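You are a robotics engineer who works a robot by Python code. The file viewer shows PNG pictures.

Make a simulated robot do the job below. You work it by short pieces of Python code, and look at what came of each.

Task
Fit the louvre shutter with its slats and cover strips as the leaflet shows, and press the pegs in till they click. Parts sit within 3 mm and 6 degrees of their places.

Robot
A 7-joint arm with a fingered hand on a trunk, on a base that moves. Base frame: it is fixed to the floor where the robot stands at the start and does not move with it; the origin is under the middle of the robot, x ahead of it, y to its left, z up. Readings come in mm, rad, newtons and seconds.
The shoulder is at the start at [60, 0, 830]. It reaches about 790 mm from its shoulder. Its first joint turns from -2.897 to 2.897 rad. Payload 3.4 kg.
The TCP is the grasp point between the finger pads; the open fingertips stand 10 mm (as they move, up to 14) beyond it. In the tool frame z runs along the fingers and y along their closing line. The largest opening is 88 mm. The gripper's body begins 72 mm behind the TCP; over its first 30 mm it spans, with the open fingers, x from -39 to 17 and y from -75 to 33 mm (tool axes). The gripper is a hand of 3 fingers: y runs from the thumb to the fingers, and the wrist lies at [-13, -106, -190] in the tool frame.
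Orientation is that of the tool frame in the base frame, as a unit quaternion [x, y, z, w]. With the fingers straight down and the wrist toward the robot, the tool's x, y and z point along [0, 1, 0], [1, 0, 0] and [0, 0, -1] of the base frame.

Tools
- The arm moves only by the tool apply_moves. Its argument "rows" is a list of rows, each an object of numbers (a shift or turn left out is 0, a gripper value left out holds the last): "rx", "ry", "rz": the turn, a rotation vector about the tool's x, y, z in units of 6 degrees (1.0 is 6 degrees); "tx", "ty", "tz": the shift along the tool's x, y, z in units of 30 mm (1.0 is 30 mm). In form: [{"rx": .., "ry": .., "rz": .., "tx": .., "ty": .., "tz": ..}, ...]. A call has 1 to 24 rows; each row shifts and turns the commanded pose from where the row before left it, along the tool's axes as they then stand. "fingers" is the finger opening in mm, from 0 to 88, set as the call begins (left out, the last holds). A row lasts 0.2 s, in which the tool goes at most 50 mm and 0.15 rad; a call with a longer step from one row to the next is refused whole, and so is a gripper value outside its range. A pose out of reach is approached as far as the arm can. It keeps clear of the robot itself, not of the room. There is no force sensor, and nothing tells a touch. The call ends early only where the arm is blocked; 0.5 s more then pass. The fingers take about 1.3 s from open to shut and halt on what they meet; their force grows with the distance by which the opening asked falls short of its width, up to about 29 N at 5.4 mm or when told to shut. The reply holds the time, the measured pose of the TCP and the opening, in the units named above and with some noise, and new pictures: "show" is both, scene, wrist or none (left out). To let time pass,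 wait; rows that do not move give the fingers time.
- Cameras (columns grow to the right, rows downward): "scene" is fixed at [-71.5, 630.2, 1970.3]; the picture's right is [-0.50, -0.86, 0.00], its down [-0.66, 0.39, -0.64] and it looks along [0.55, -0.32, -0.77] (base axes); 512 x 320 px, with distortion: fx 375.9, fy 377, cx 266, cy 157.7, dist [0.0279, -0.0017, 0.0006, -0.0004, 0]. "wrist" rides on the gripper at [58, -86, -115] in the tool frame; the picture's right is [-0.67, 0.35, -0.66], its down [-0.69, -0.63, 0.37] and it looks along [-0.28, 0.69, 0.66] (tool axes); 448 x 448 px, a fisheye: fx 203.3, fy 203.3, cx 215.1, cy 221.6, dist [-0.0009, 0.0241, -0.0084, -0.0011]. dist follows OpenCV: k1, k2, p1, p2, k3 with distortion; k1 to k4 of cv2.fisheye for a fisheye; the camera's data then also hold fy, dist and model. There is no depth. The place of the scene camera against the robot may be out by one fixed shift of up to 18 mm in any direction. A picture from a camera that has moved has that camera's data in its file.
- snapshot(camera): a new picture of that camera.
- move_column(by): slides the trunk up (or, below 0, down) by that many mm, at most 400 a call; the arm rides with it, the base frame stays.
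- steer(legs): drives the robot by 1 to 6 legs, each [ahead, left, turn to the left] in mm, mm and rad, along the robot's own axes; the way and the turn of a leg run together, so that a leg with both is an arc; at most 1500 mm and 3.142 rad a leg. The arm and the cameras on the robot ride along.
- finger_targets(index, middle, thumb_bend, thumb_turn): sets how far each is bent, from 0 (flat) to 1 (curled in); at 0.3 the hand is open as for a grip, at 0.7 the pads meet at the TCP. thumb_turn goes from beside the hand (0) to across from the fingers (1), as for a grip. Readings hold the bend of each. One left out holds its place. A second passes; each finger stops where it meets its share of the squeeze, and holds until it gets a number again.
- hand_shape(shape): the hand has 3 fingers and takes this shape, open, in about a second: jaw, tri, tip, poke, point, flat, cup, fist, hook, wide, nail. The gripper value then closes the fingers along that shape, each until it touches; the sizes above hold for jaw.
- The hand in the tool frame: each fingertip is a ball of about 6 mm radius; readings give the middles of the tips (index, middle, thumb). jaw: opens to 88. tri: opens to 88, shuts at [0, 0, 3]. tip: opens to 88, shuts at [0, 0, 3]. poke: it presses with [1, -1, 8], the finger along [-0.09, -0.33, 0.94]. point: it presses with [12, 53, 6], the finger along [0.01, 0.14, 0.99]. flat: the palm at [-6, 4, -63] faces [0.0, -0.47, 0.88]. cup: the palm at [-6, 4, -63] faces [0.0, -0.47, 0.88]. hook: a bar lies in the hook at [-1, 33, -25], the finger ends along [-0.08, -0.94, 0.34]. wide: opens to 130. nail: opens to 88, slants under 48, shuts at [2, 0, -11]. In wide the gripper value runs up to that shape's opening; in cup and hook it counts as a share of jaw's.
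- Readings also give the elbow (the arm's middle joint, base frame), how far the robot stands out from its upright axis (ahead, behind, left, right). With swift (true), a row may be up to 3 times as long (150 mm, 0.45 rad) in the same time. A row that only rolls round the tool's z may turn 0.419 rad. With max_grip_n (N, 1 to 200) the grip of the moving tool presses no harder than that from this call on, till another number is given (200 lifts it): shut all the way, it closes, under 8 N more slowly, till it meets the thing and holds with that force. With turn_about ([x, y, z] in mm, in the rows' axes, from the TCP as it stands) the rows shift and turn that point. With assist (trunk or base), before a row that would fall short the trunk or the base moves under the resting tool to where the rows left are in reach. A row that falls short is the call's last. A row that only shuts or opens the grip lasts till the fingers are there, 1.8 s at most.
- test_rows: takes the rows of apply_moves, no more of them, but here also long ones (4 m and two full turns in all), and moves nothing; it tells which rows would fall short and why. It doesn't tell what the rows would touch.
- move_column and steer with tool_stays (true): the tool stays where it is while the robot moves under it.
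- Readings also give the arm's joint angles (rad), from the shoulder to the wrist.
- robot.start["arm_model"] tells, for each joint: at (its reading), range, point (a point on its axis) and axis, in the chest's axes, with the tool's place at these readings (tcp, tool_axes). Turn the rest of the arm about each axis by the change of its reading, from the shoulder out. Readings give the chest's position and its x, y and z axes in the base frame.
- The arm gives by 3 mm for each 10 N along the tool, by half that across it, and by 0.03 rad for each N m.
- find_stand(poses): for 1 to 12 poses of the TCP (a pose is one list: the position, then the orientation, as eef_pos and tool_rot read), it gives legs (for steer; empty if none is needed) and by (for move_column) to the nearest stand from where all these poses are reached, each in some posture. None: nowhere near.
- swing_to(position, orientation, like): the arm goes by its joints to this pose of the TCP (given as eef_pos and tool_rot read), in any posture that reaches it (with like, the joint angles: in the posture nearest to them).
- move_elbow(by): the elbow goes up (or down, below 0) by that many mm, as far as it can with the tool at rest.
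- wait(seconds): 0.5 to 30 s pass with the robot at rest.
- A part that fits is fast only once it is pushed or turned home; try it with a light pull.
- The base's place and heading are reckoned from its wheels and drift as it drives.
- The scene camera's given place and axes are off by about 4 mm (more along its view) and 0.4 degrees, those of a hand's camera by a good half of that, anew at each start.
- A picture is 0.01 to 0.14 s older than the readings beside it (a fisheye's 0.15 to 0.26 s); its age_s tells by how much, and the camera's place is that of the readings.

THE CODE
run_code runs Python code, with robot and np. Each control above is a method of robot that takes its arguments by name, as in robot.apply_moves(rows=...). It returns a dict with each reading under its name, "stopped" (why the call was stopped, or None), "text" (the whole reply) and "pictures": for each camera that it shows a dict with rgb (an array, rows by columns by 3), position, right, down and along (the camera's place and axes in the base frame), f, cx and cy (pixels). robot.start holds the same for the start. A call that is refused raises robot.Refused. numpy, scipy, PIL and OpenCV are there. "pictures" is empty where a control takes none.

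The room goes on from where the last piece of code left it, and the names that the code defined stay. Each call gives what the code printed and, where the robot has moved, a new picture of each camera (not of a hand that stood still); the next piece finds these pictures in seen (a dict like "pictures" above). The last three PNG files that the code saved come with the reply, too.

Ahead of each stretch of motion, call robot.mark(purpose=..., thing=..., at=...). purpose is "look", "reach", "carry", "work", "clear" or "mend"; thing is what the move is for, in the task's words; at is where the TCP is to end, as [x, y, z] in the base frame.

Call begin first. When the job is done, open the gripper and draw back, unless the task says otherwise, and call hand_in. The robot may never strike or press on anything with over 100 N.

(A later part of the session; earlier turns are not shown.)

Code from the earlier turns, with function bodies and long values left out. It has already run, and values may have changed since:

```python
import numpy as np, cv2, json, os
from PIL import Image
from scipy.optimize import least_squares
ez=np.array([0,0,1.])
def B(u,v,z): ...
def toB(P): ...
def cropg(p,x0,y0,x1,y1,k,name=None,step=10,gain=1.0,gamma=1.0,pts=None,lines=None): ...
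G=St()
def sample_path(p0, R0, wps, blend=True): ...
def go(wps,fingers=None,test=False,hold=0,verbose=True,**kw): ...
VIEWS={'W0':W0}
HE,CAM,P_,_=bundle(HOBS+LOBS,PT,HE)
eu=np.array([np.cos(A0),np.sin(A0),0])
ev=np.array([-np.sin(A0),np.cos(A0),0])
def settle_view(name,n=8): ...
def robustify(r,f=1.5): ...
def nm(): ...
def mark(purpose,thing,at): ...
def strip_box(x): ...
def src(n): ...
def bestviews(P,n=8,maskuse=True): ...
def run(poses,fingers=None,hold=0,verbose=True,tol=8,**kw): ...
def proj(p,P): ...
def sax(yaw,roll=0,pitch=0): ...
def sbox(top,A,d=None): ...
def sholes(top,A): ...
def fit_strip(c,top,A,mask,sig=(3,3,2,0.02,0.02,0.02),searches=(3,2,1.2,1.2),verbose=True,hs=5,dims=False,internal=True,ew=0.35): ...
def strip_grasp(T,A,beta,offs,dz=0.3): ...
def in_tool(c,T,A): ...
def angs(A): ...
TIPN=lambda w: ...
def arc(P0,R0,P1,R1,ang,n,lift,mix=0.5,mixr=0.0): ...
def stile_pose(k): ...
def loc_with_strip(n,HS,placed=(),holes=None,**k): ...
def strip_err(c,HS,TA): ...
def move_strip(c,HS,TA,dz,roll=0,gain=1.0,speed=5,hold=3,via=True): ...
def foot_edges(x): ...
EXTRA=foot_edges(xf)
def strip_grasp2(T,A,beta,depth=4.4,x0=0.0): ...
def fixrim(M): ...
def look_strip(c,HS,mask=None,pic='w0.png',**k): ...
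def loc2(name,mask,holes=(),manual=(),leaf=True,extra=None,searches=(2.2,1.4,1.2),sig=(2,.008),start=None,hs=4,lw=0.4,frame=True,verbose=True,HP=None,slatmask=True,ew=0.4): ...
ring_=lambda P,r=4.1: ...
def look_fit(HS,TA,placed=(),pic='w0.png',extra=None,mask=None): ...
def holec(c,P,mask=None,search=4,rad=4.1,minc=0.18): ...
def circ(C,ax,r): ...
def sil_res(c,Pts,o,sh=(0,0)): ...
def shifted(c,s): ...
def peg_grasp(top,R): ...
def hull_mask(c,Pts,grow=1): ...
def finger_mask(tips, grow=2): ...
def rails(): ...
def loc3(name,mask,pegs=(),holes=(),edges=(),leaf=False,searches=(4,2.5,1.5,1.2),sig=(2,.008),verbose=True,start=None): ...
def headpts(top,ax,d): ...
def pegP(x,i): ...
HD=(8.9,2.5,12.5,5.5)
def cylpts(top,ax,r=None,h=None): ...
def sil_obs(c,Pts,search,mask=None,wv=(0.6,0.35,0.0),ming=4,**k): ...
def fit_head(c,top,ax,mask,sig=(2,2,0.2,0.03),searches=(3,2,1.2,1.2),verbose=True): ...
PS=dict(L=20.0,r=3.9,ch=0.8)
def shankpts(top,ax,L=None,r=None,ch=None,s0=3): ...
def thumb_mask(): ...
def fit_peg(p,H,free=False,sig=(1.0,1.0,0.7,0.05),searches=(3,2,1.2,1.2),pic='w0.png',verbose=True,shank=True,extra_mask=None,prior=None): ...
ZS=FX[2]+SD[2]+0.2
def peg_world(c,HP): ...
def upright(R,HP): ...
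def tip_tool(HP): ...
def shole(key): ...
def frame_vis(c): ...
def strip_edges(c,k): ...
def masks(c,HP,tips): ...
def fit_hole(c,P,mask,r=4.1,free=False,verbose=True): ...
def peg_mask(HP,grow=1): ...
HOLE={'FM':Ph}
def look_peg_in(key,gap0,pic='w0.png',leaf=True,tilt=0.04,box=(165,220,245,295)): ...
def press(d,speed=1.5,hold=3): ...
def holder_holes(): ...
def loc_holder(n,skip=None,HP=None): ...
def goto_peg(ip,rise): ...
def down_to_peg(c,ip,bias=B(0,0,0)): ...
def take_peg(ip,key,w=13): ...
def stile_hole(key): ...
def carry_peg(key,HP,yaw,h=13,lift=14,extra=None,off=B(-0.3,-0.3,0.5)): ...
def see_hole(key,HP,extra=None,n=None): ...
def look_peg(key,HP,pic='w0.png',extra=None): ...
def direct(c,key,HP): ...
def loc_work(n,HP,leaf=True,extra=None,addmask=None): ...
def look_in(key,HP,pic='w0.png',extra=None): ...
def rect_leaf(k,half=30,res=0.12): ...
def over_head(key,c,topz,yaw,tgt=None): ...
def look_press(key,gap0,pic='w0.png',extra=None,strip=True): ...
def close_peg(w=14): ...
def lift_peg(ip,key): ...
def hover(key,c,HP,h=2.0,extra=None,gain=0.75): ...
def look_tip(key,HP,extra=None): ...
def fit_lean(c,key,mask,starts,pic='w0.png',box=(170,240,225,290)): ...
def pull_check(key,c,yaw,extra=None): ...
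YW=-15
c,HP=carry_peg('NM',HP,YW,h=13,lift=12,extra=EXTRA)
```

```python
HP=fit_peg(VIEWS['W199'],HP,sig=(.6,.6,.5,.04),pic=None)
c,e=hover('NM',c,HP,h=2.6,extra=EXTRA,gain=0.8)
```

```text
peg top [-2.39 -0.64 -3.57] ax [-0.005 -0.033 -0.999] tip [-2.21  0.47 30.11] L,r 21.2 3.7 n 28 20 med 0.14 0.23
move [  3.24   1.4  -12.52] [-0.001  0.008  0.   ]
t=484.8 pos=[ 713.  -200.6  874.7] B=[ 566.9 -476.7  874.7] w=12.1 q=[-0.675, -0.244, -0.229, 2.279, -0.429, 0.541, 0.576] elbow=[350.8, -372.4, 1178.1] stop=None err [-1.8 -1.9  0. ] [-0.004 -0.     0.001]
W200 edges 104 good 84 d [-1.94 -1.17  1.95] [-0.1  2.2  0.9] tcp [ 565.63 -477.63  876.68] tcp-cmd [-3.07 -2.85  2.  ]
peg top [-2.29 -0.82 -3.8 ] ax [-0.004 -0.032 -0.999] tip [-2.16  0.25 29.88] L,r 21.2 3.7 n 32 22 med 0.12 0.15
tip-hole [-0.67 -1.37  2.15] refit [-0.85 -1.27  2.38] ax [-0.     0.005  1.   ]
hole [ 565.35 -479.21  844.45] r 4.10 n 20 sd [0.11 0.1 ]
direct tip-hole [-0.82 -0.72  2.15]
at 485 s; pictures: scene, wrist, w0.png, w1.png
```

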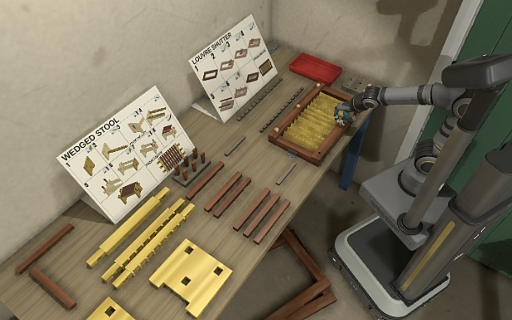

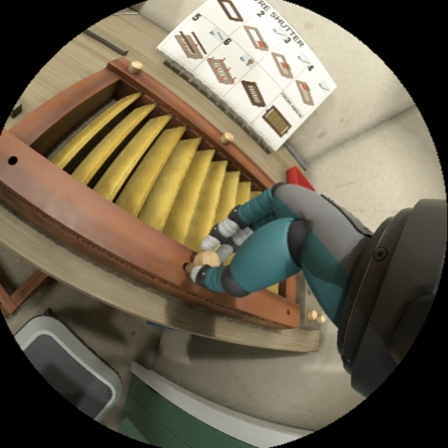

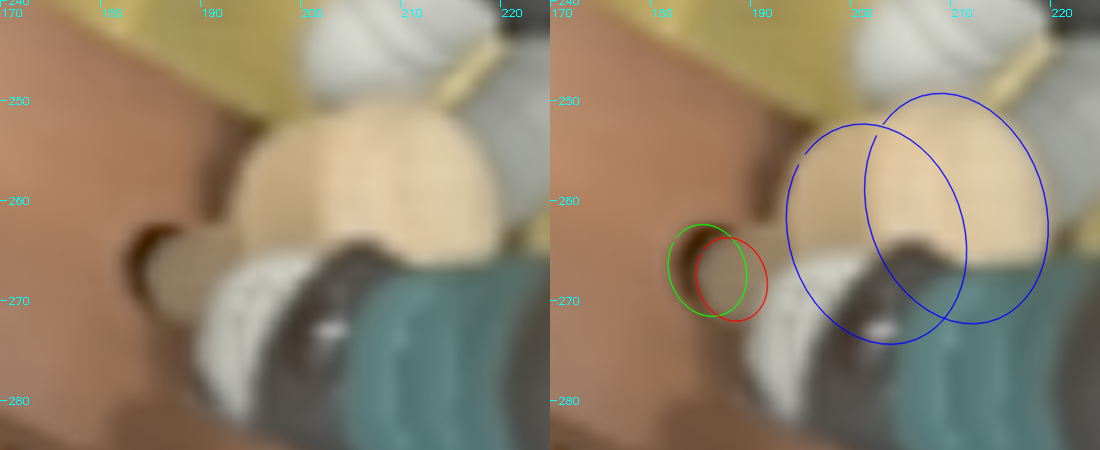

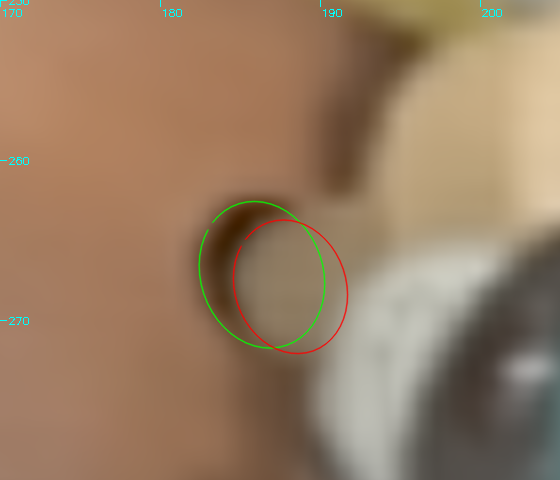

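```python
r=go([(G.cp+B(0.7,0.65,-0.9),G.cR,1.5)],hold=3)
c,HP,e=look_tip('NM',HP,EXTRA)
```

```text
t=485.7 pos=[ 712.1 -199.3  873.6] B=[ 566.6 -475.1  873.6] w=12.1 q=[-0.675, -0.241, -0.225, 2.279, -0.433, 0.538, 0.583] elbow=[350.4, -369.8, 1180.6] stop=None err [-2.8 -1.  -0.2] [-0.004 -0.     0.001]
W201 edges 106 good 85 d [-1.3  -0.9   1.37] [-0.1  1.6  1.3] tcp [ 566.3  -476.19  875.56] tcp-cmd [-3.1  -2.06  1.77]
peg top [-2.41 -0.59 -3.2 ] ax [ 0.019 -0.049 -0.999] tip [-3.06  1.07 30.45] L,r 21.2 3.7 n 34 15 med 0.2 0.28
ax [-0.011  0.033  0.999] tip-hole [ 0.38 -0.92  0.67]
hole [ 564.62 -478.7   844.45] r 4.10 n 19 sd [0.12 0.11]
direct tip-hole [ 0.95 -0.76  0.67]
at 486 s; pictures: scene, wrist, w1.png
```

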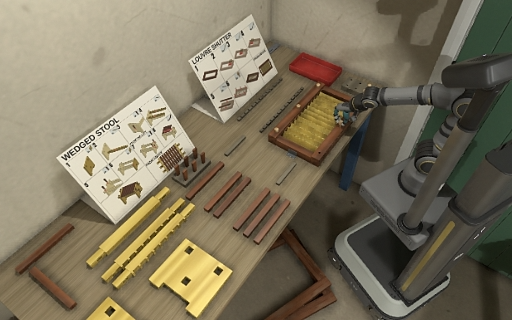

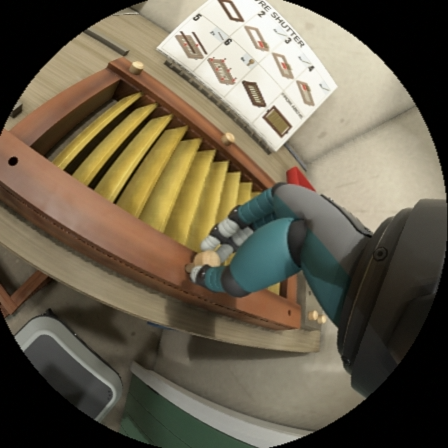

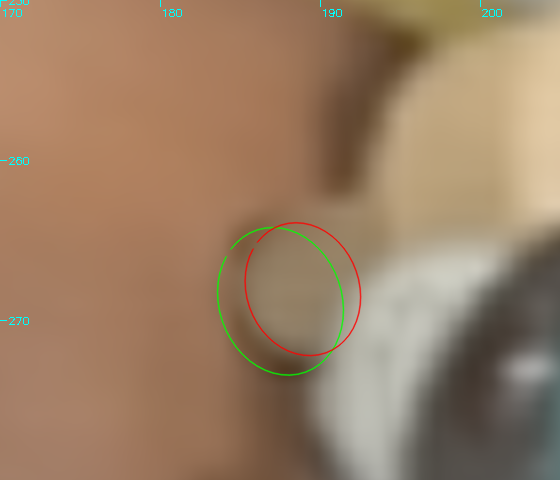

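```python
HP=(np.array([-2.34,-0.73,-3.68]),np.array([-0.0045,-0.0325,-0.9995])); HP=(HP[0],HP[1]/np.linalg.norm(HP[1]))
top,ax,tip=peg_world(c,HP); print(toB(tip-HOLE['NM']).round(2),toB(tip-stile_hole('NM')).round(2),toB(ax).round(3))
a=cropg(c,175,255,200,280,22,None,step=10,gamma=0.6); b=cropg(c,175,255,200,280,22,None,step=10,gamma=0.6,lines=[circ(HOLE['NM'],ez,4.1),(circ(tip,ax,PS['r']),(255,0,0))])
Image.fromarray(np.hstack([a,b])).save('w0.png')
P=HOLE['NM']; print([ (proj(c,np.array([P+d_]))-proj(c,np.array([P]))).round(2).tolist() for d_ in (eu,ev,ez)])
```

```text
[-0.06  0.11  1.13] [0.38 0.39 1.13] [-0.     0.005  1.   ]
[[[0.28, -1.02]], [[-0.92, -0.46]], [[0.63, -0.19]]]
at 486 s; pictures: w0.png
```

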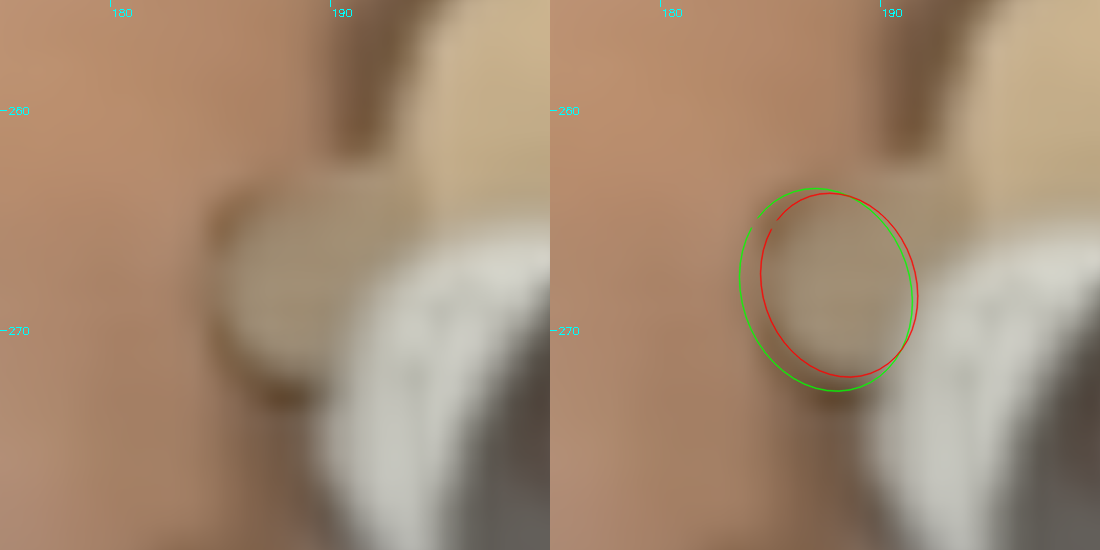

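```python
mark('work','peg',stile_hole('NM')*[1,1,0]+ez*866)
r=go([(G.cp+B(0,-0.1,-3),G.cR,1.2),(G.cp+B(0,-0.1,-6.5),G.cR,1.5)],hold=3); print(r['fingertips'])
c,H2=look_in('NM',HP,extra=EXTRA)
```

```text
t=487.4 pos=[ 712.1 -201.3  869. ] B=[ 565.8 -477.   869. ] w=12.2 q=[-0.67, -0.23, -0.222, 2.292, -0.442, 0.518, 0.593] elbow=[352.8, -366.6, 1178.7] stop=None err [-3.6 -2.7  1.7] [-0.004 -0.     0.001]
[[4.8, 11.9, 3.8], [-9.4, 11.9, 2.8], [0.7, -14.9, 3.1]]
W202 edges 107 good 87 d [-0.4  -0.18  0.93] [-0.2  1.3  2.2] tcp [ 566.42 -476.09  869.64] tcp-cmd [-2.99 -1.86  2.35]
if unslipped: tip-hole [ 0.05  0.21 -4.79] tip-stile hole [ 0.48  0.49 -4.79]
peg top [-2.5  -0.75 -3.8 ] ax [-0.006 -0.031 -1.   ] tip [-2.3   0.3  29.88] L,r 21.2 3.7 n 35 0 med 0.1 
slip -0.12 head top z 873.49
strip holes off [[-0.06, 0.54], [0.33, 0.54], [0.73, 0.54]]
at 487 s; pictures: scene, wrist, w0.png
```

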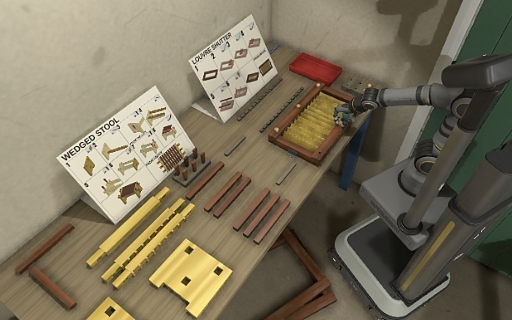

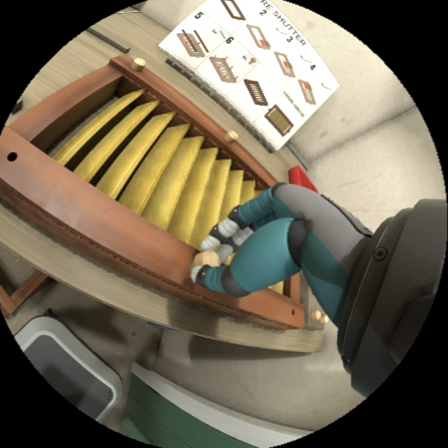

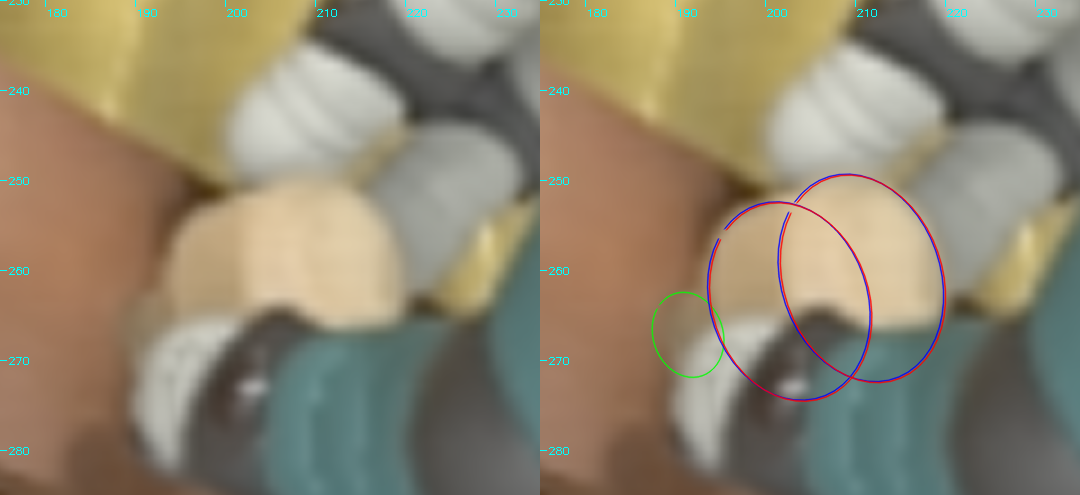

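```python
r=go([(G.cp+B(-0.1,-0.1,-3),G.cR,1.5)],hold=3); print(r['fingertips'])
c,H2=look_in('NM',HP,extra=EXTRA)
```

```text
t=488.7 pos=[ 713.8 -199.4  866.2] B=[ 568.2 -475.9  866.2] w=12.2 q=[-0.667, -0.222, -0.222, 2.293, -0.445, 0.506, 0.599] elbow=[354.5, -364.9, 1182.3] stop=None err [-1.2 -1.6  1.9] [-0.004 -0.     0.001]
[[4.8, 11.9, 3.8], [-9.4, 11.9, 2.8], [0.7, -14.9, 3.1]]
W203 edges 108 good 84 d [-1.15 -0.44  0.81] [0.5 1.  0.6] tcp [ 567.35 -476.24  866.54] tcp-cmd [-1.96 -1.91  2.25]
if unslipped: tip-hole [ 0.98  0.07 -7.89] tip-stile hole [ 1.42  0.35 -7.89]
peg top [-2.46 -0.73 -7.47] ax [ 0.013 -0.022 -1.   ] tip [-2.89  0.   26.22] L,r 21.2 3.7 n 36 0 med 0.11 
slip -3.79 head top z 874.06
strip holes off [[-0.39, -0.15], [0.05, -0.15], [0.48, -0.15]]
at 489 s; pictures: scene, wrist, w0.png
```

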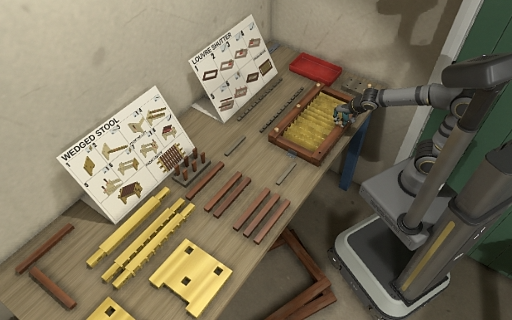

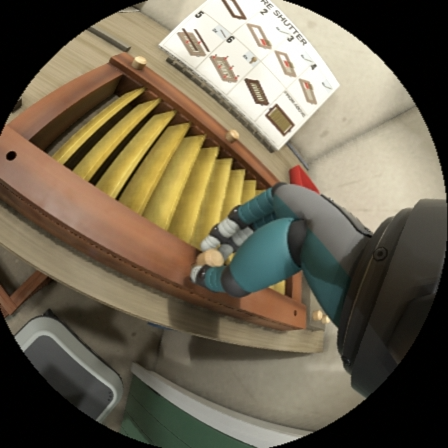

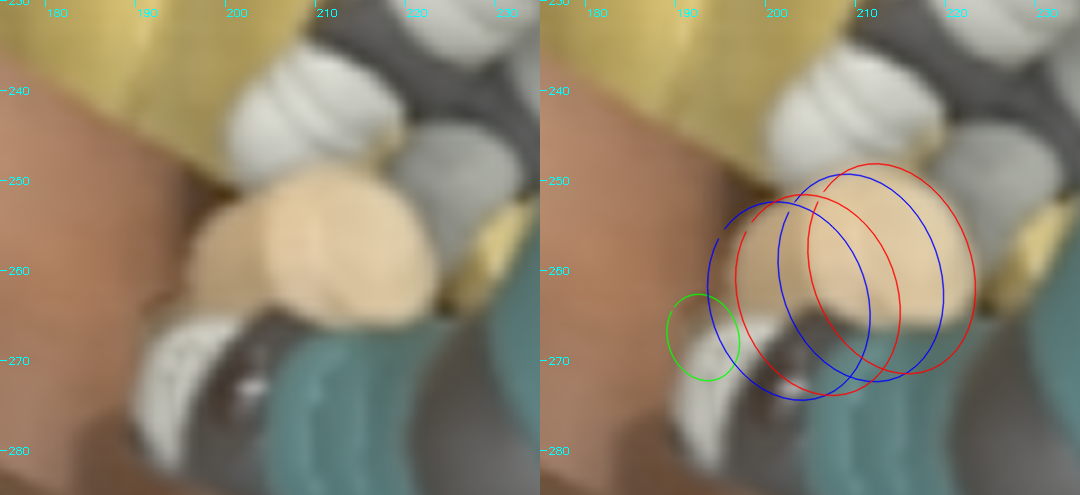

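```python
top,ax,tip=peg_world(c,H2); print(toB(top-stile_hole('NM')).round(2))
tg=0.5*(top+stile_hole('NM'))
over_head('NM',c,874.3,YW,tg)
c,top=look_press('NM',15.5,extra=EXTRA)
```

```text
[ 1.49  0.4  29.61]
t=492.7 pos=[ 710.9 -200.6  887.3] B=[ 565.  -475.8  887.3] w=0.0 q=[-0.668, -0.281, -0.222, 2.285, -0.431, 0.543, 0.574] elbow=[340.4, -376.1, 1178.6] stop=None err [-2.7 -1.1  1.3] [0.001 0.006 0.002]
[[5.3, -0.9, 2.8], [-7.7, 2.5, 3.1], [-2.4, -0.3, 1.2]]
W204 edges 103 good 88 d [-0.69 -1.07  0.89] [-0.2 -0.3  1.6] tcp [ 565.11 -477.13  887.21] tcp-cmd [-2.58 -2.43  1.21]
model top z 873.71 (home about 858.2 under the tips) off stile hole [0.74 0.64] good 30 in tool [-0.96  0.7  13.49] force ~1 N
strip holes off [[-0.46, -0.08], [-0.13, -0.08], [0.21, -0.08]]
at 493 s; pictures: scene, wrist, w0.png
```

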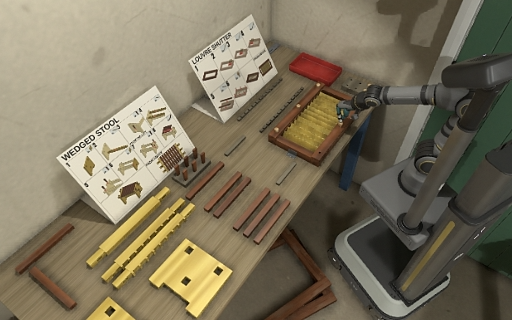

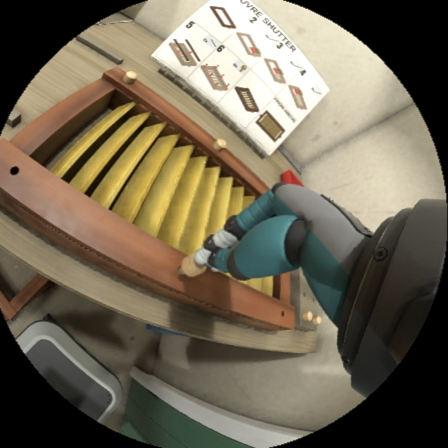

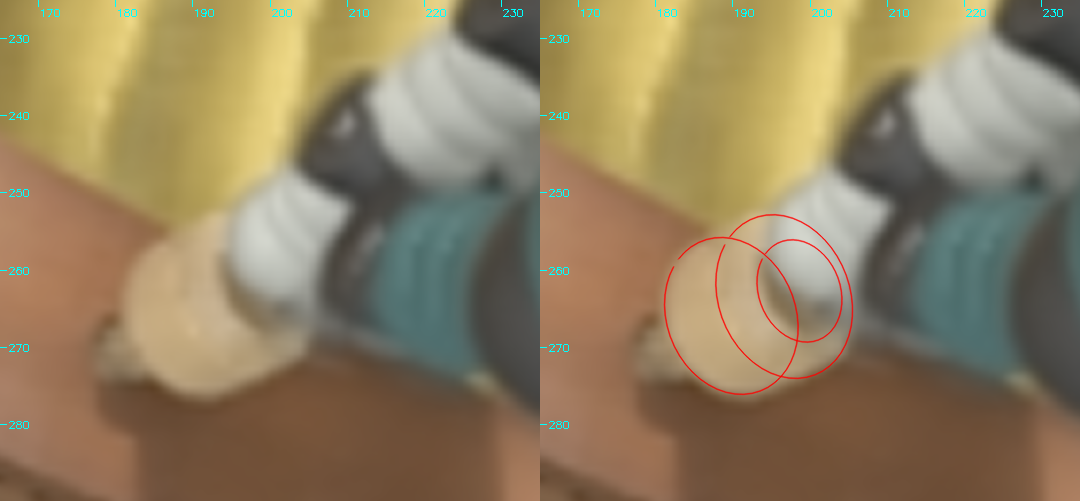

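```python
r=press(B(0,0,-11),2)
c,top=look_press('NM',11,extra=EXTRA)
```

```text
t=496.8 pos=[ 711.5 -200.6  875.7] B=[ 565.6 -476.1  875.7] w=0.0 q=[-0.658, -0.262, -0.211, 2.304, -0.447, 0.508, 0.599] elbow=[342.2, -371.1, 1177.6] stop=None err [-2.1 -1.4  0.7] [0.001 0.006 0.002]
[[3.6, -5.0, -0.5], [-10.0, 1.2, 1.6], [-0.7, 10.8, -3.0]]
W205 edges 102 good 92 d [-0.72 -0.29  1.2 ] [-0.9  0.8  1.1] tcp [ 565.54 -476.1   876.75] tcp-cmd [-2.15 -1.39  1.75]
model top z 864.47 (home about 858.2 under the tips) off stile hole [-0.3  -0.33] good 10 in tool [-3.27 -0.2  12.27] force ~3 N
strip holes off [[-0.47, 0.35], [-0.13, 0.35], [0.2, 0.35]]
at 497 s; pictures: scene, wrist, w0.png
```

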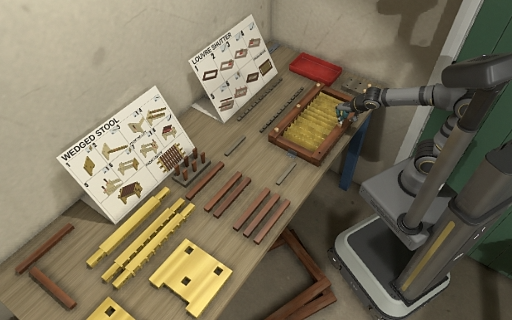

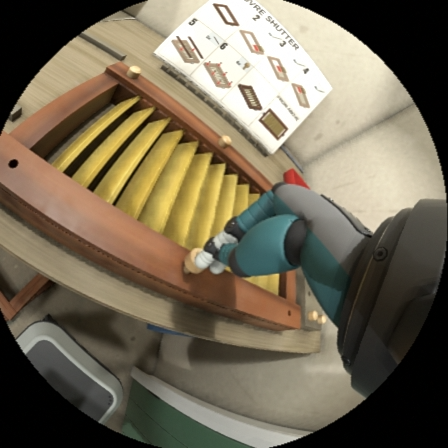

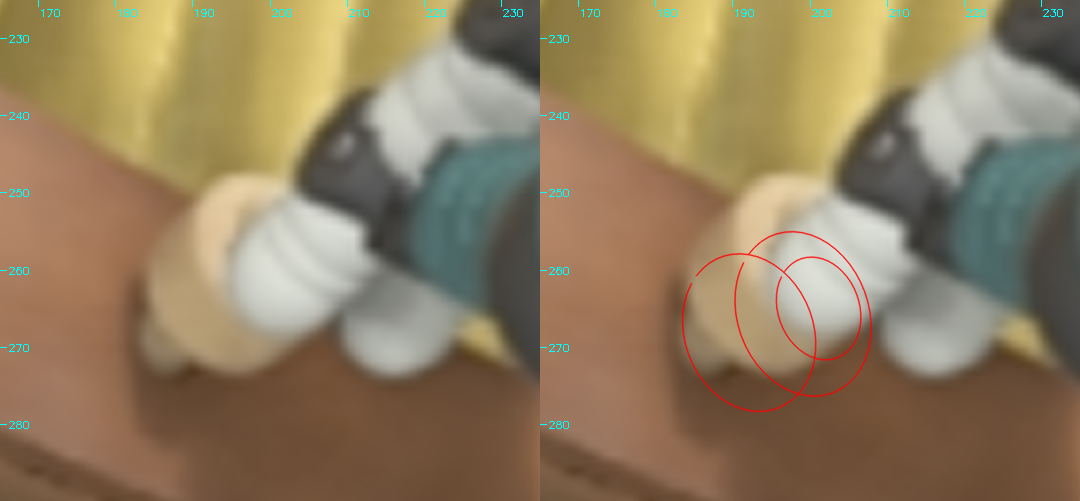

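```python
fm=finger_mask(G.last['fingertips'],grow=1)
top,ax=fit_lean(c,'NM',fm,[(a,b,z) for a in(0.1,0.18) for b in(0,0.08,0.16) for z in(873,871)],box=(170,235,225,290))
```

```text
[(np.int64(41), [0.06, 0.16, 871.6, -0.07, -0.1]), (np.int64(41), [0.07, 0.17, 871.47, -0.19, -0.22]), (np.int64(41), [0.07, 0.16, 871.35, -0.19, -0.22])]
top in tool [2.75 0.71 5.61] top-hole [ 1.72  4.95 26.69]
at 497 s; pictures: w0.png
```

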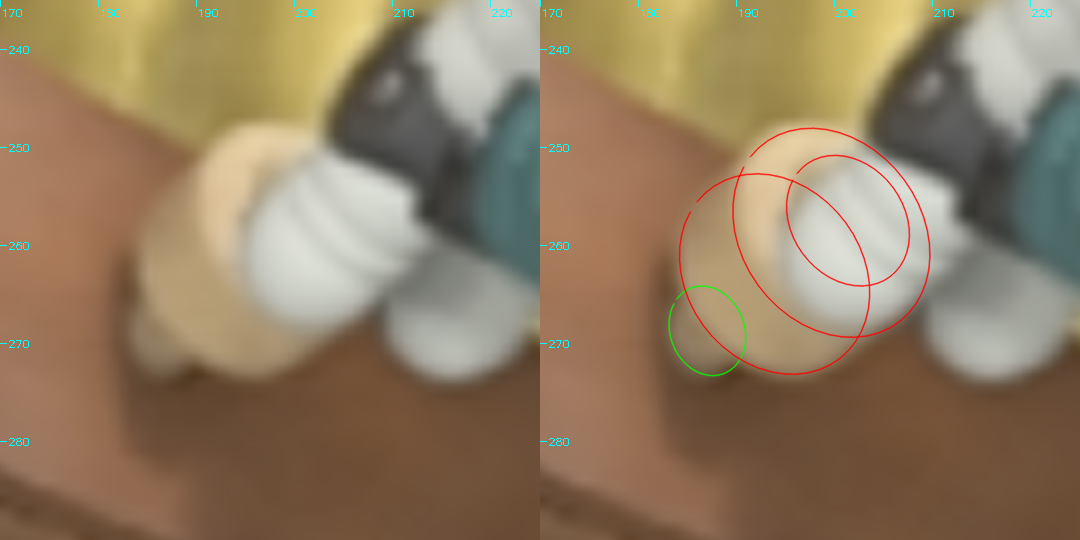

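```python
r=press(B(-1.4,-4.2,-0.6),1.3)
n=nm(); c=settle_view(n,12); am=np.zeros((448,448),np.uint8); cv2.fillPoly(am,[np.array([(178,245),(215,235),(240,250),(235,280),(180,280)])],1)
c,m=loc_work(n,None,extra=EXTRA,addmask=am.astype(bool) if masks(c,None,G.last['fingertips']).dtype==bool else am)
fm=finger_mask(G.last['fingertips'],grow=1)
top,ax=fit_lean(c,'NM',fm,[(a,b,z) for a in(0,0.06) for b in(-0.05,0.03,0.1) for z in(873,870)],box=(170,235,225,290))
```

```text
t=499.1 pos=[ 712.6 -206.2  877.2] B=[ 564.2 -481.6  877.2] w=0.0 q=[-0.656, -0.274, -0.225, 2.313, -0.44, 0.506, 0.576] elbow=[343.4, -372.4, 1179.3] stop=None err [-2.1 -2.7  2.8] [0.001 0.006 0.002]
[[5.1, -4.7, 1.2], [-8.4, -4.1, -1.0], [-1.0, 13.0, -5.3]]
W206 edges 99 good 92 d [-1.8   0.26  0.41] [-0.8 -0.9  0.9] tcp [ 563.15 -480.63  876.66] tcp-cmd [-3.14 -1.73  2.26]
[(np.int64(39), [-0.03, 0.2, 875.04, -0.04, -0.05]), (np.int64(39), [-0.04, 0.21, 875.28, -0.04, -0.06]), (np.int64(39), [-0.04, 0.2, 875.22, -0.05, -0.05])]
top in tool [ 8.89 -1.51  2.37] top-hole [-1.22  6.9  29.87]
at 499 s; pictures: scene, wrist, w0.png
```

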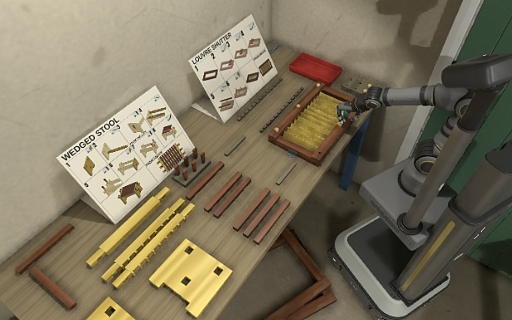

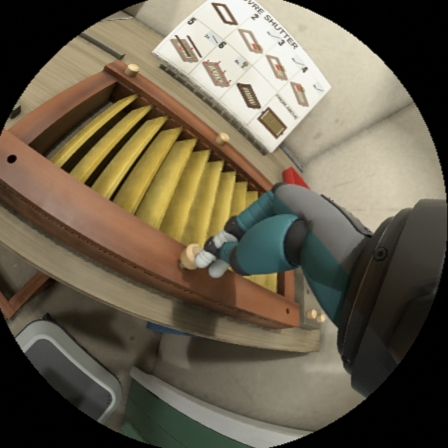

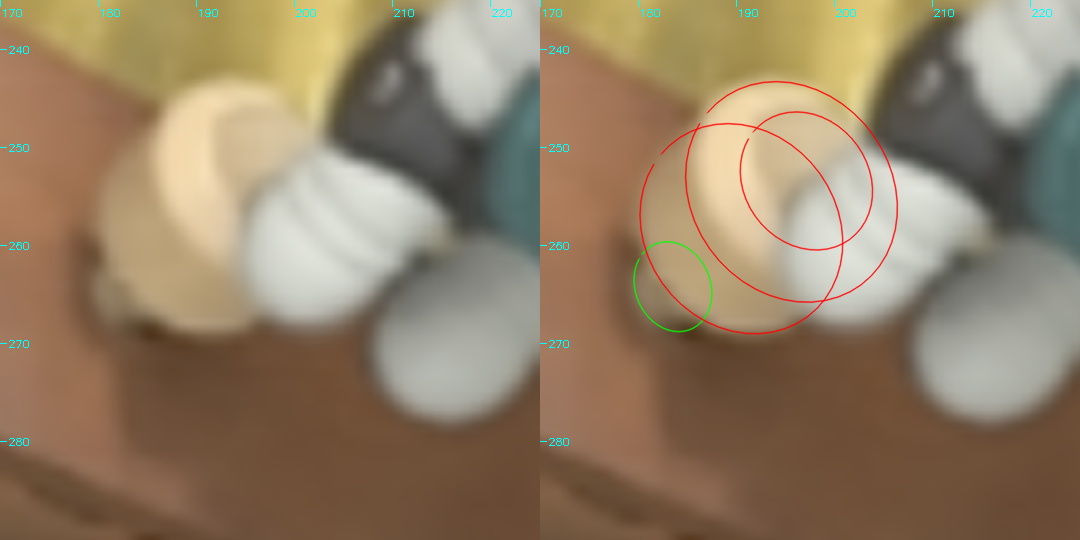

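```python
print(HD)
robot.mark(purpose='mend',thing='peg',at=[float(x) for x in HOLE['NM']+ez*27])
def uncross(w=28):
    t=np.array(G.last['fingertips'])
    if t[2,1]>8:
        r=robot.finger_targets(thumb_bend=0.88); r=robot.finger_targets(index=0.56,middle=0.56); G.last=r
    r=run([(G.cp,G.cR)],fingers=w,hold=1,verbose=False); print(r['width'],r['fingertips']); return r
dx=G.cR[:,0]*8.5
r=run(sample_path(G.cp,G.cR,[(G.cp+ez*8,G.cR,4),(G.cp+ez*14+dx,G.cR,6)]),tol=25)
r=uncross(28)
n=nm(); c=settle_view(n,12); c,m=loc_work(n,None,extra=EXTRA,addmask=hull_mask(c,cylpts(top,ax),3))
fm=finger_mask(G.last['fingertips'],grow=1)
top,ax=fit_lean(c,'NM',fm,[(a,b,z) for a in(-0.05,0.06) for b in(0,0.1,0.2) for z in(874.5,872)],box=(165,235,220,290))
```

```text
(8.9, 2.5, 12.5, 5.5)
t=500.8 pos=[ 710.5 -196.   890.5] B=[ 566.5 -471.5  890.5] w=0.0 q=[-0.665, -0.283, -0.201, 2.276, -0.429, 0.56, 0.586] elbow=[339.5, -375.1, 1182.7] stop=None err [-2.  -0.8  2.1] [0.001 0.006 0.004]
29.0 [[5.0, 20.5, 2.8], [-9.7, 19.6, 3.6], [0.3, -21.1, 2.2]]
W207 edges 100 good 87 d [-1.26 -0.96  0.46] [-0.5  0.2  1.8] tcp [ 565.39 -472.43  890.74] tcp-cmd [-3.12 -1.74  2.3 ]
[(np.int64(54), [0.05, 0.13, 871.4, -0.09, -0.14]), (np.int64(54), [0.05, 0.13, 871.22, -0.09, -0.14]), (np.int64(54), [0.05, 0.13, 871.43, -0.1, -0.15])]
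top in tool [-1.82  1.78 19.63] top-hole [ 1.4   3.98 26.65]
at 505 s; pictures: scene, wrist, w0.png
```

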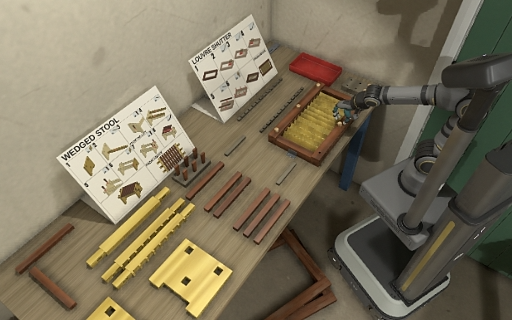

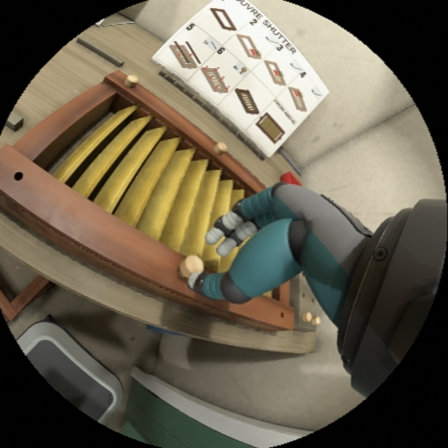

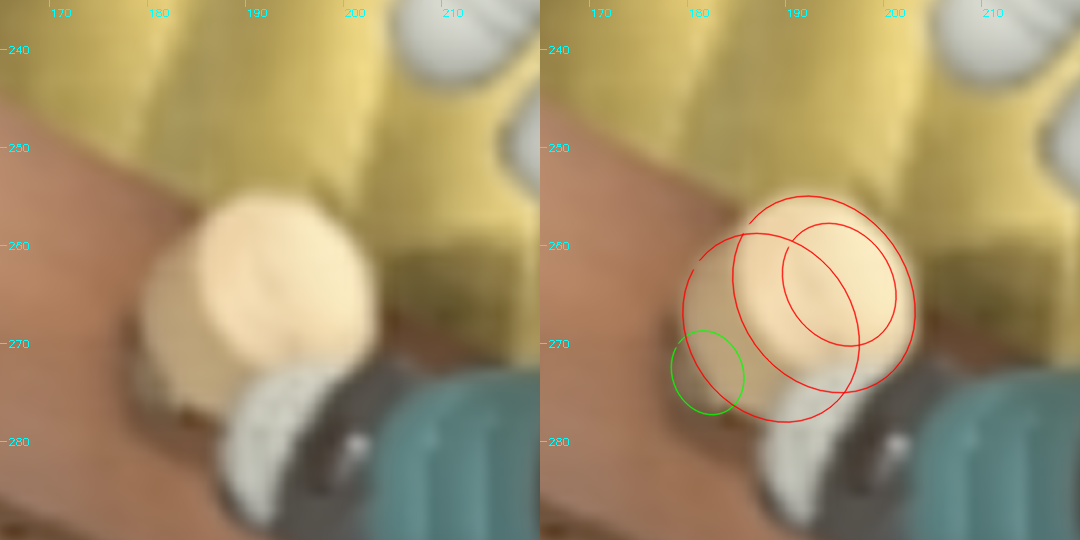

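```python
r=go([(G.cp-ez*21.2,G.cR,6)],hold=3)
n=nm(); c=settle_view(n,12); c,m=loc_work(n,None,extra=EXTRA,addmask=hull_mask(c,cylpts(top,ax),3))
fm=finger_mask(G.last['fingertips'],grow=1)
top,ax=fit_lean(c,'NM',fm,[(a,b,z) for a in(-0.05,0.06) for b in(0.05,0.12,0.2) for z in(874.5,872)],box=(175,230,230,285))
```

```text
t=506.0 pos=[ 710.8 -195.7  870. ] B=[ 566.9 -471.3  870. ] w=29.1 q=[-0.644, -0.251, -0.188, 2.32, -0.463, 0.487, 0.628] elbow=[349.0, -372.1, 1177.6] stop=None err [-1.6 -0.6  2.8] [0.001 0.006 0.002]
W208 edges 100 good 91 d [-1.6  -0.47  0.42] [-0.5 -1.2  1.4] tcp [ 565.13 -472.04  869.3 ] tcp-cmd [-3.37 -1.34  2.07]
[(np.int64(47), [0.13, 0.09, 868.78, -0.14, -0.12]), (np.int64(47), [0.13, 0.09, 868.76, -0.14, -0.12]), (np.int64(47), [0.12, 0.09, 868.78, -0.12, -0.1])]
top in tool [-2.94  4.4   0.85] top-hole [ 3.43  2.54 23.98]
at 506 s; pictures: scene, wrist, w0.png
```

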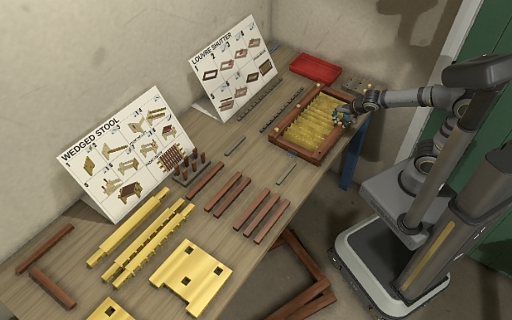

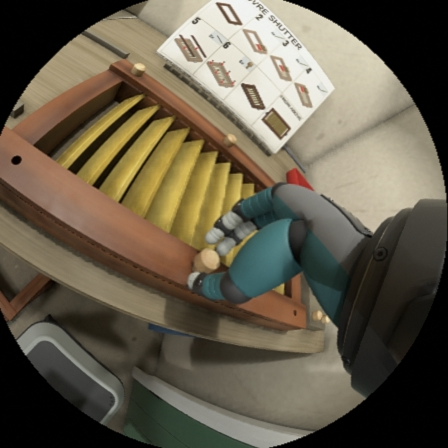

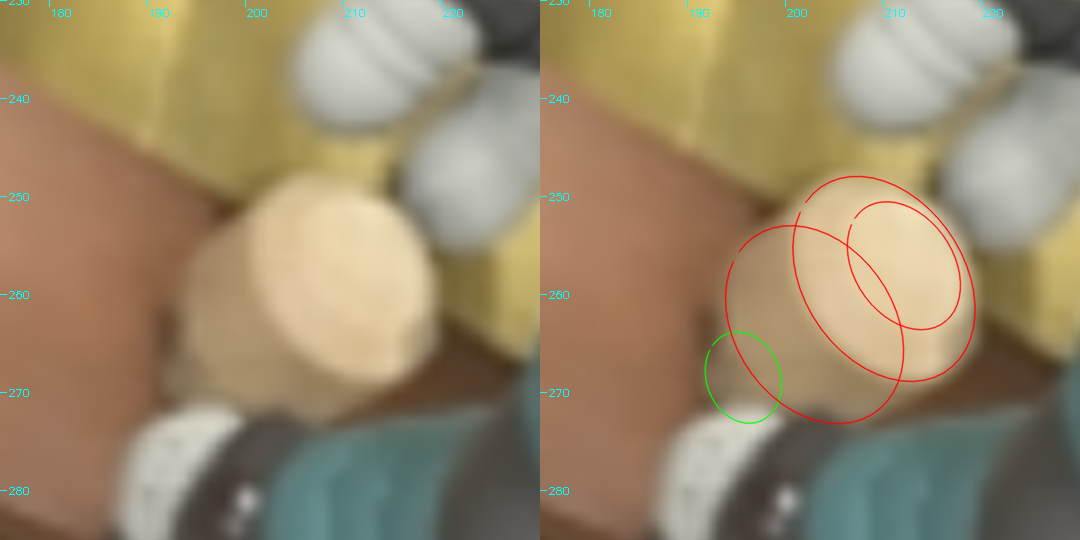

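```python
def fit_lean2(cs,key,masks_,starts,zs=5):
    def st(x): a=ez+B(x[0],x[1],0); a/=np.linalg.norm(a); return HOLE[key]+B(x[3],x[4],-4.5)+a*(x[2]-ZS+4.5),a
    out=[]
    for s0 in starts:
        x=np.r_[s0,0,0]; x0=x.copy(); sg=np.array([0.2,0.2,zs,0.3,0.3]); x0[:2]=0
        for se in(3,2,1.2,1.2):
            os_=[sil_obs(c_,cylpts(*st(x)),se,m_,wv=(0.5,1,-0.6),ming=3,step=1.0) for c_,m_ in zip(cs,masks_)]
            if min(len(o) for o in os_)<5: break
            f=lambda x:np.concatenate([sil_res(c_,cylpts(*st(x)),o) for c_,o in zip(cs,os_)])
            x=least_squares(lambda x:np.r_[robustify(f(x)/0.35,1.5),(x-x0)/sg],x,x_scale=sg).x
        else: out.append(((abs(f(x))<0.4).sum(),x,np.median(abs(f(x)))))
    out.sort(key=lambda a:-a[0]); print([(int(a[0]),a[1].round(2).tolist(),round(a[2],3)) for a in out[:3]])
    return st(out[0][1])
for z0,zs in((872,5),(874,0.05),(872,0.05),(870,0.05)):
    top,ax=fit_lean2([CAM['W207'],CAM['W208']],'NM',[fm,fm],[(0.05-(z0-871.4)*0.02,0.13+(z0-871.4)*0.02,z0)],zs)
    print('   in tool',(c['tR2'].T@(top-c['tp2'])).round(2),toB(top-HOLE['NM']).round(2))
```

```text
[(89, [0.1, 0.1, 869.33, -0.05, -0.2], np.float64(0.209))]
   in tool [-2.8   3.9   0.26] [ 2.98  2.8  24.57]
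[(69, [-0.0, 0.19, 873.98, 0.02, -0.23], np.float64(0.3))]
   in tool [-0.53  0.05 -4.11] [-0.14  5.96 28.96]
[(83, [0.03, 0.15, 871.98, 0.06, -0.03], np.float64(0.202))]
   in tool [-1.49  1.59 -2.33] [ 1.1   4.66 27.17]
[(86, [0.09, 0.11, 869.99, -0.09, -0.14], np.float64(0.2))]
   in tool [-2.46  3.32 -0.4 ] [ 2.51  3.28 25.23]
at 506 s; pictures: none, as the robot has not moved
```

```python
ok=close_peg(14)
n=nm(); c=settle_view(n,12); c,m=loc_work(n,HP,extra=EXTRA)
fm=finger_mask(G.last['fingertips'],grow=1)
top,ax=fit_lean(c,'NM',fm,[(a,b,z) for a in(0,0.06) for b in(0.05,0.15) for z in(874,871,869)],box=(175,230,230,285))
H2=fit_peg(VIEWS[n],HP,sig=(0.3,0.3,4,0.1),pic=None,shank=False,searches=(4,3,2,1.2,1.2)); t2,a2,_=peg_world(c,H2); print(toB(t2-HOLE['NM']).round(2),t2[2],toB(a2).round(3))
```

```text
t=507.8 pos=[ 711.1 -196.2  870.5] B=[ 567.  -471.9  870.5] w=14.4 q=[-0.644, -0.253, -0.187, 2.318, -0.463, 0.489, 0.628] elbow=[343.9, -367.6, 1178.8] stop=None err [-1.5 -1.2  3.3] [-0.     0.003  0.004]
[[4.3, 8.9, 1.5], [-9.1, 11.7, 2.6], [1.2, -6.9, -0.3]]
grip ok False
W209 edges 95 good 92 d [-2.06 -1.6   0.08] [-1.3 -0.3 -0.4] tcp [ 565.58 -472.2   870.39] tcp-cmd [-2.92 -1.5   3.16]
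[(np.int64(15), [0.02, 0.05, 867.98, 0.07, 0.1]), (np.int64(15), [0.04, 0.03, 867.15, 0.06, 0.08]), (np.int64(15), [-0.02, 0.09, 869.58, 0.06, 0.1])]
top in tool [-4.53  1.49  2.45] top-hole [ 0.66  1.6  23.48]
peg top [-2.3  -0.7  -2.77] ax [ 0.06   0.021 -0.998] tip [-4.32 -1.41 30.86] L,r 21.2 3.7 n 9 0 med 0.04 
[-0.88  4.31 28.71] 873.1559820408933 [0.036 0.05  0.998]
at 508 s; pictures: scene, wrist, w0.png
```

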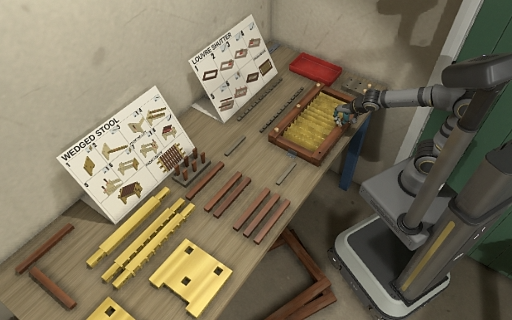

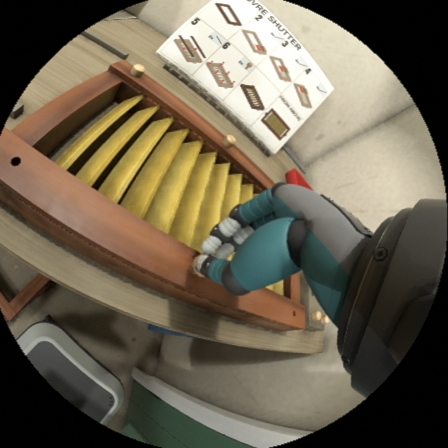

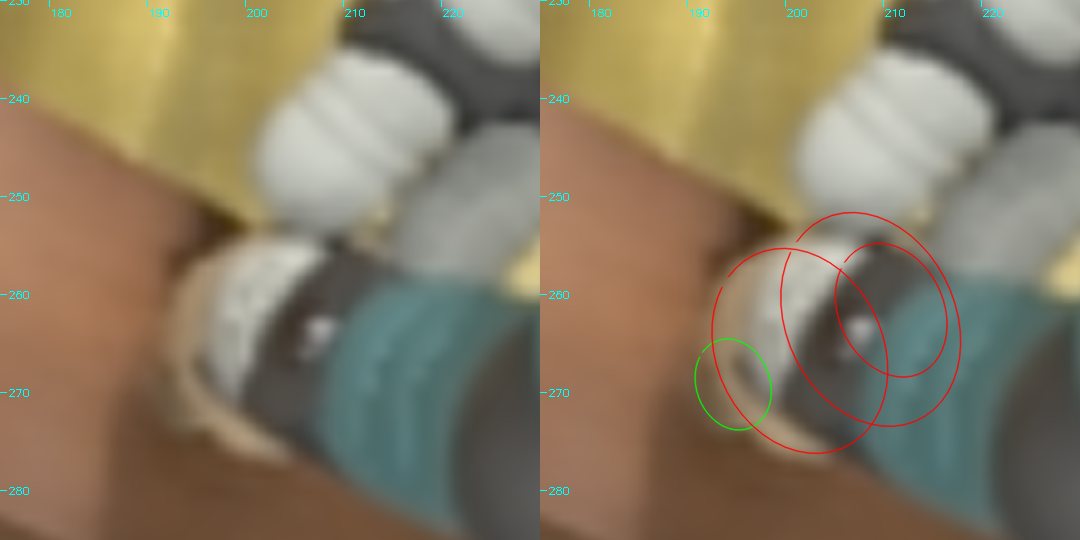

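```python
mark('work','peg',stile_hole('NM')*[1,1,0]+ez*864)
d=G.cR[:,0]*(-3.8)+G.cR[:,1]*0.6
r=press(d-ez*2.0,1.3); print(r['width'])
def look_lean(key,starts,extra=EXTRA,box=(175,232,230,287),zs=5):
    n=nm(); c=settle_view(n,12); am=np.zeros((448,448),np.uint8); cv2.fillPoly(am,[np.array([(178,245),(215,235),(240,250),(235,282),(180,282)])],1)
    c,m=loc_work(n,None,extra=extra,addmask=am); fm=finger_mask(G.last['fingertips'],grow=1)
    top,ax=fit_lean(c,key,fm,starts,box=box); print('force ~%.0f N'%((c['tp2'][2]-G.cp[2]-2.0)/0.3),'hole in tool',(c['tR2'].T@(HOLE[key]-c['tp2'])).round(2))
    return c,top,ax
c,top,ax=look_lean('NM',[(a,b,z) for a in(0,0.05) for b in(0,0.06) for z in(869,866.5,864)])
```

```text
t=509.8 pos=[ 711.1 -200.6  867.1] B=[ 565.2 -475.9  867.1] w=11.7 q=[-0.642, -0.25, -0.199, 2.323, -0.457, 0.478, 0.614] elbow=[348.9, -366.7, 1178.7] stop=None err [-2.9 -1.4  1.9] [-0.     0.003  0.002]
[[5.1, 12.4, 2.5], [-9.7, 12.4, 3.2], [1.5, -12.2, 1.6]]
11.7
W210 edges 105 good 97 d [-0.96 -0.06  1.78] [-0.4 -0.3  1.2] tcp [ 565.  -475.4  868.6] tcp-cmd [-3.09 -0.88  3.38]
[(np.int64(23), [-0.01, -0.05, 864.91, -0.14, -0.13]), (np.int64(22), [0.02, -0.08, 864.03, -0.13, -0.12]), (np.int64(21), [0.02, -0.07, 864.23, -0.2, -0.2])]
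top in tool [-4.37  0.98  3.71] top-hole [-0.37 -1.31 20.43]
force ~5 N hole in tool [-3.08  1.05 24.14]
at 510 s; pictures: scene, wrist, w0.png
```

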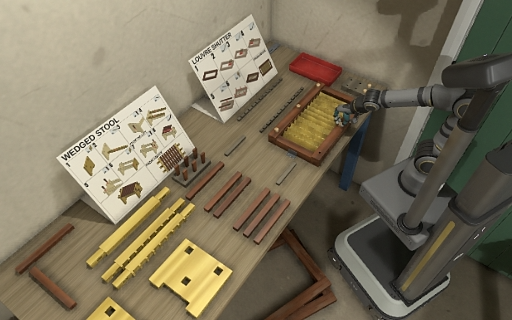

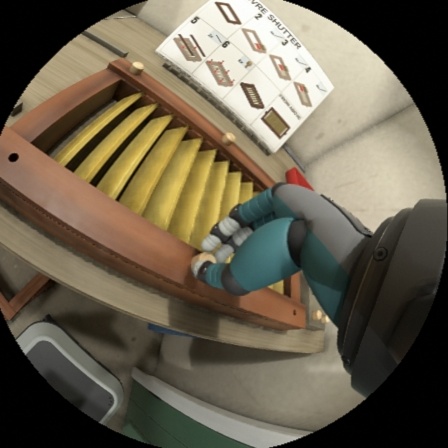

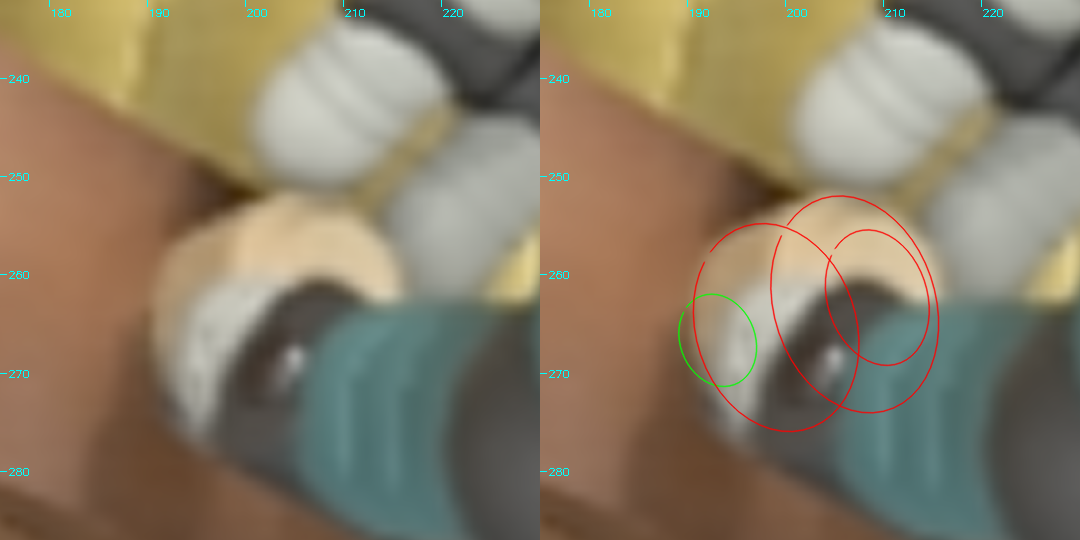

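```python
d=G.cR[:,0]*(-1.2)+G.cR[:,1]*0.4
r=go([(G.cp+d+ez*6,G.cR,4)],verbose=False)
r=run([(G.cp,G.cR)],fingers=2.5,hold=0); print(r['fingertips'])
r=press(ez*(860.5-G.cp[2]),2); print(r['width'])
c,top=look_press('NM',4,extra=EXTRA)
```

```text
t=512.0 pos=[ 711.8 -201.   873. ] B=[ 565.7 -476.6  873. ] w=6.9 q=[-0.644, -0.258, -0.204, 2.314, -0.447, 0.492, 0.597] elbow=[344.5, -375.2, 1181.2] stop=None err [-2.5 -0.8  1.8] [-0.     0.003  0.004]
[[6.3, 4.8, 1.0], [-9.0, 3.8, 1.5], [-1.1, -1.4, -0.8]]
t=514.0 pos=[ 712.7 -201.5  865.7] B=[ 566.3 -477.4  865.7] w=5.6 q=[-0.637, -0.248, -0.197, 2.327, -0.459, 0.466, 0.614] elbow=[345.6, -367.7, 1177.8] stop=None err [-1.9 -1.6  5.2] [ 0.002 -0.002  0.004]
[[5.3, 6.5, 3.0], [-8.7, 5.5, 2.4], [0.5, -1.7, 0.0]]
5.6
W211 edges 100 good 95 d [-1.45  0.16  1.83] [-0.7  0.4  0.2] tcp [ 565.69 -476.64  867.88] tcp-cmd [-2.47 -0.85  7.38]
model top z 858.45 (home about 858.2 under the tips) off stile hole [-0.58  0.07] good 35 in tool [-2.49 -0.93  9.41] force ~21 N
strip holes off [[-1.15, -0.06], [-0.93, -0.06], [-0.7, -0.06]]
at 514 s; pictures: scene, wrist, w0.png
```

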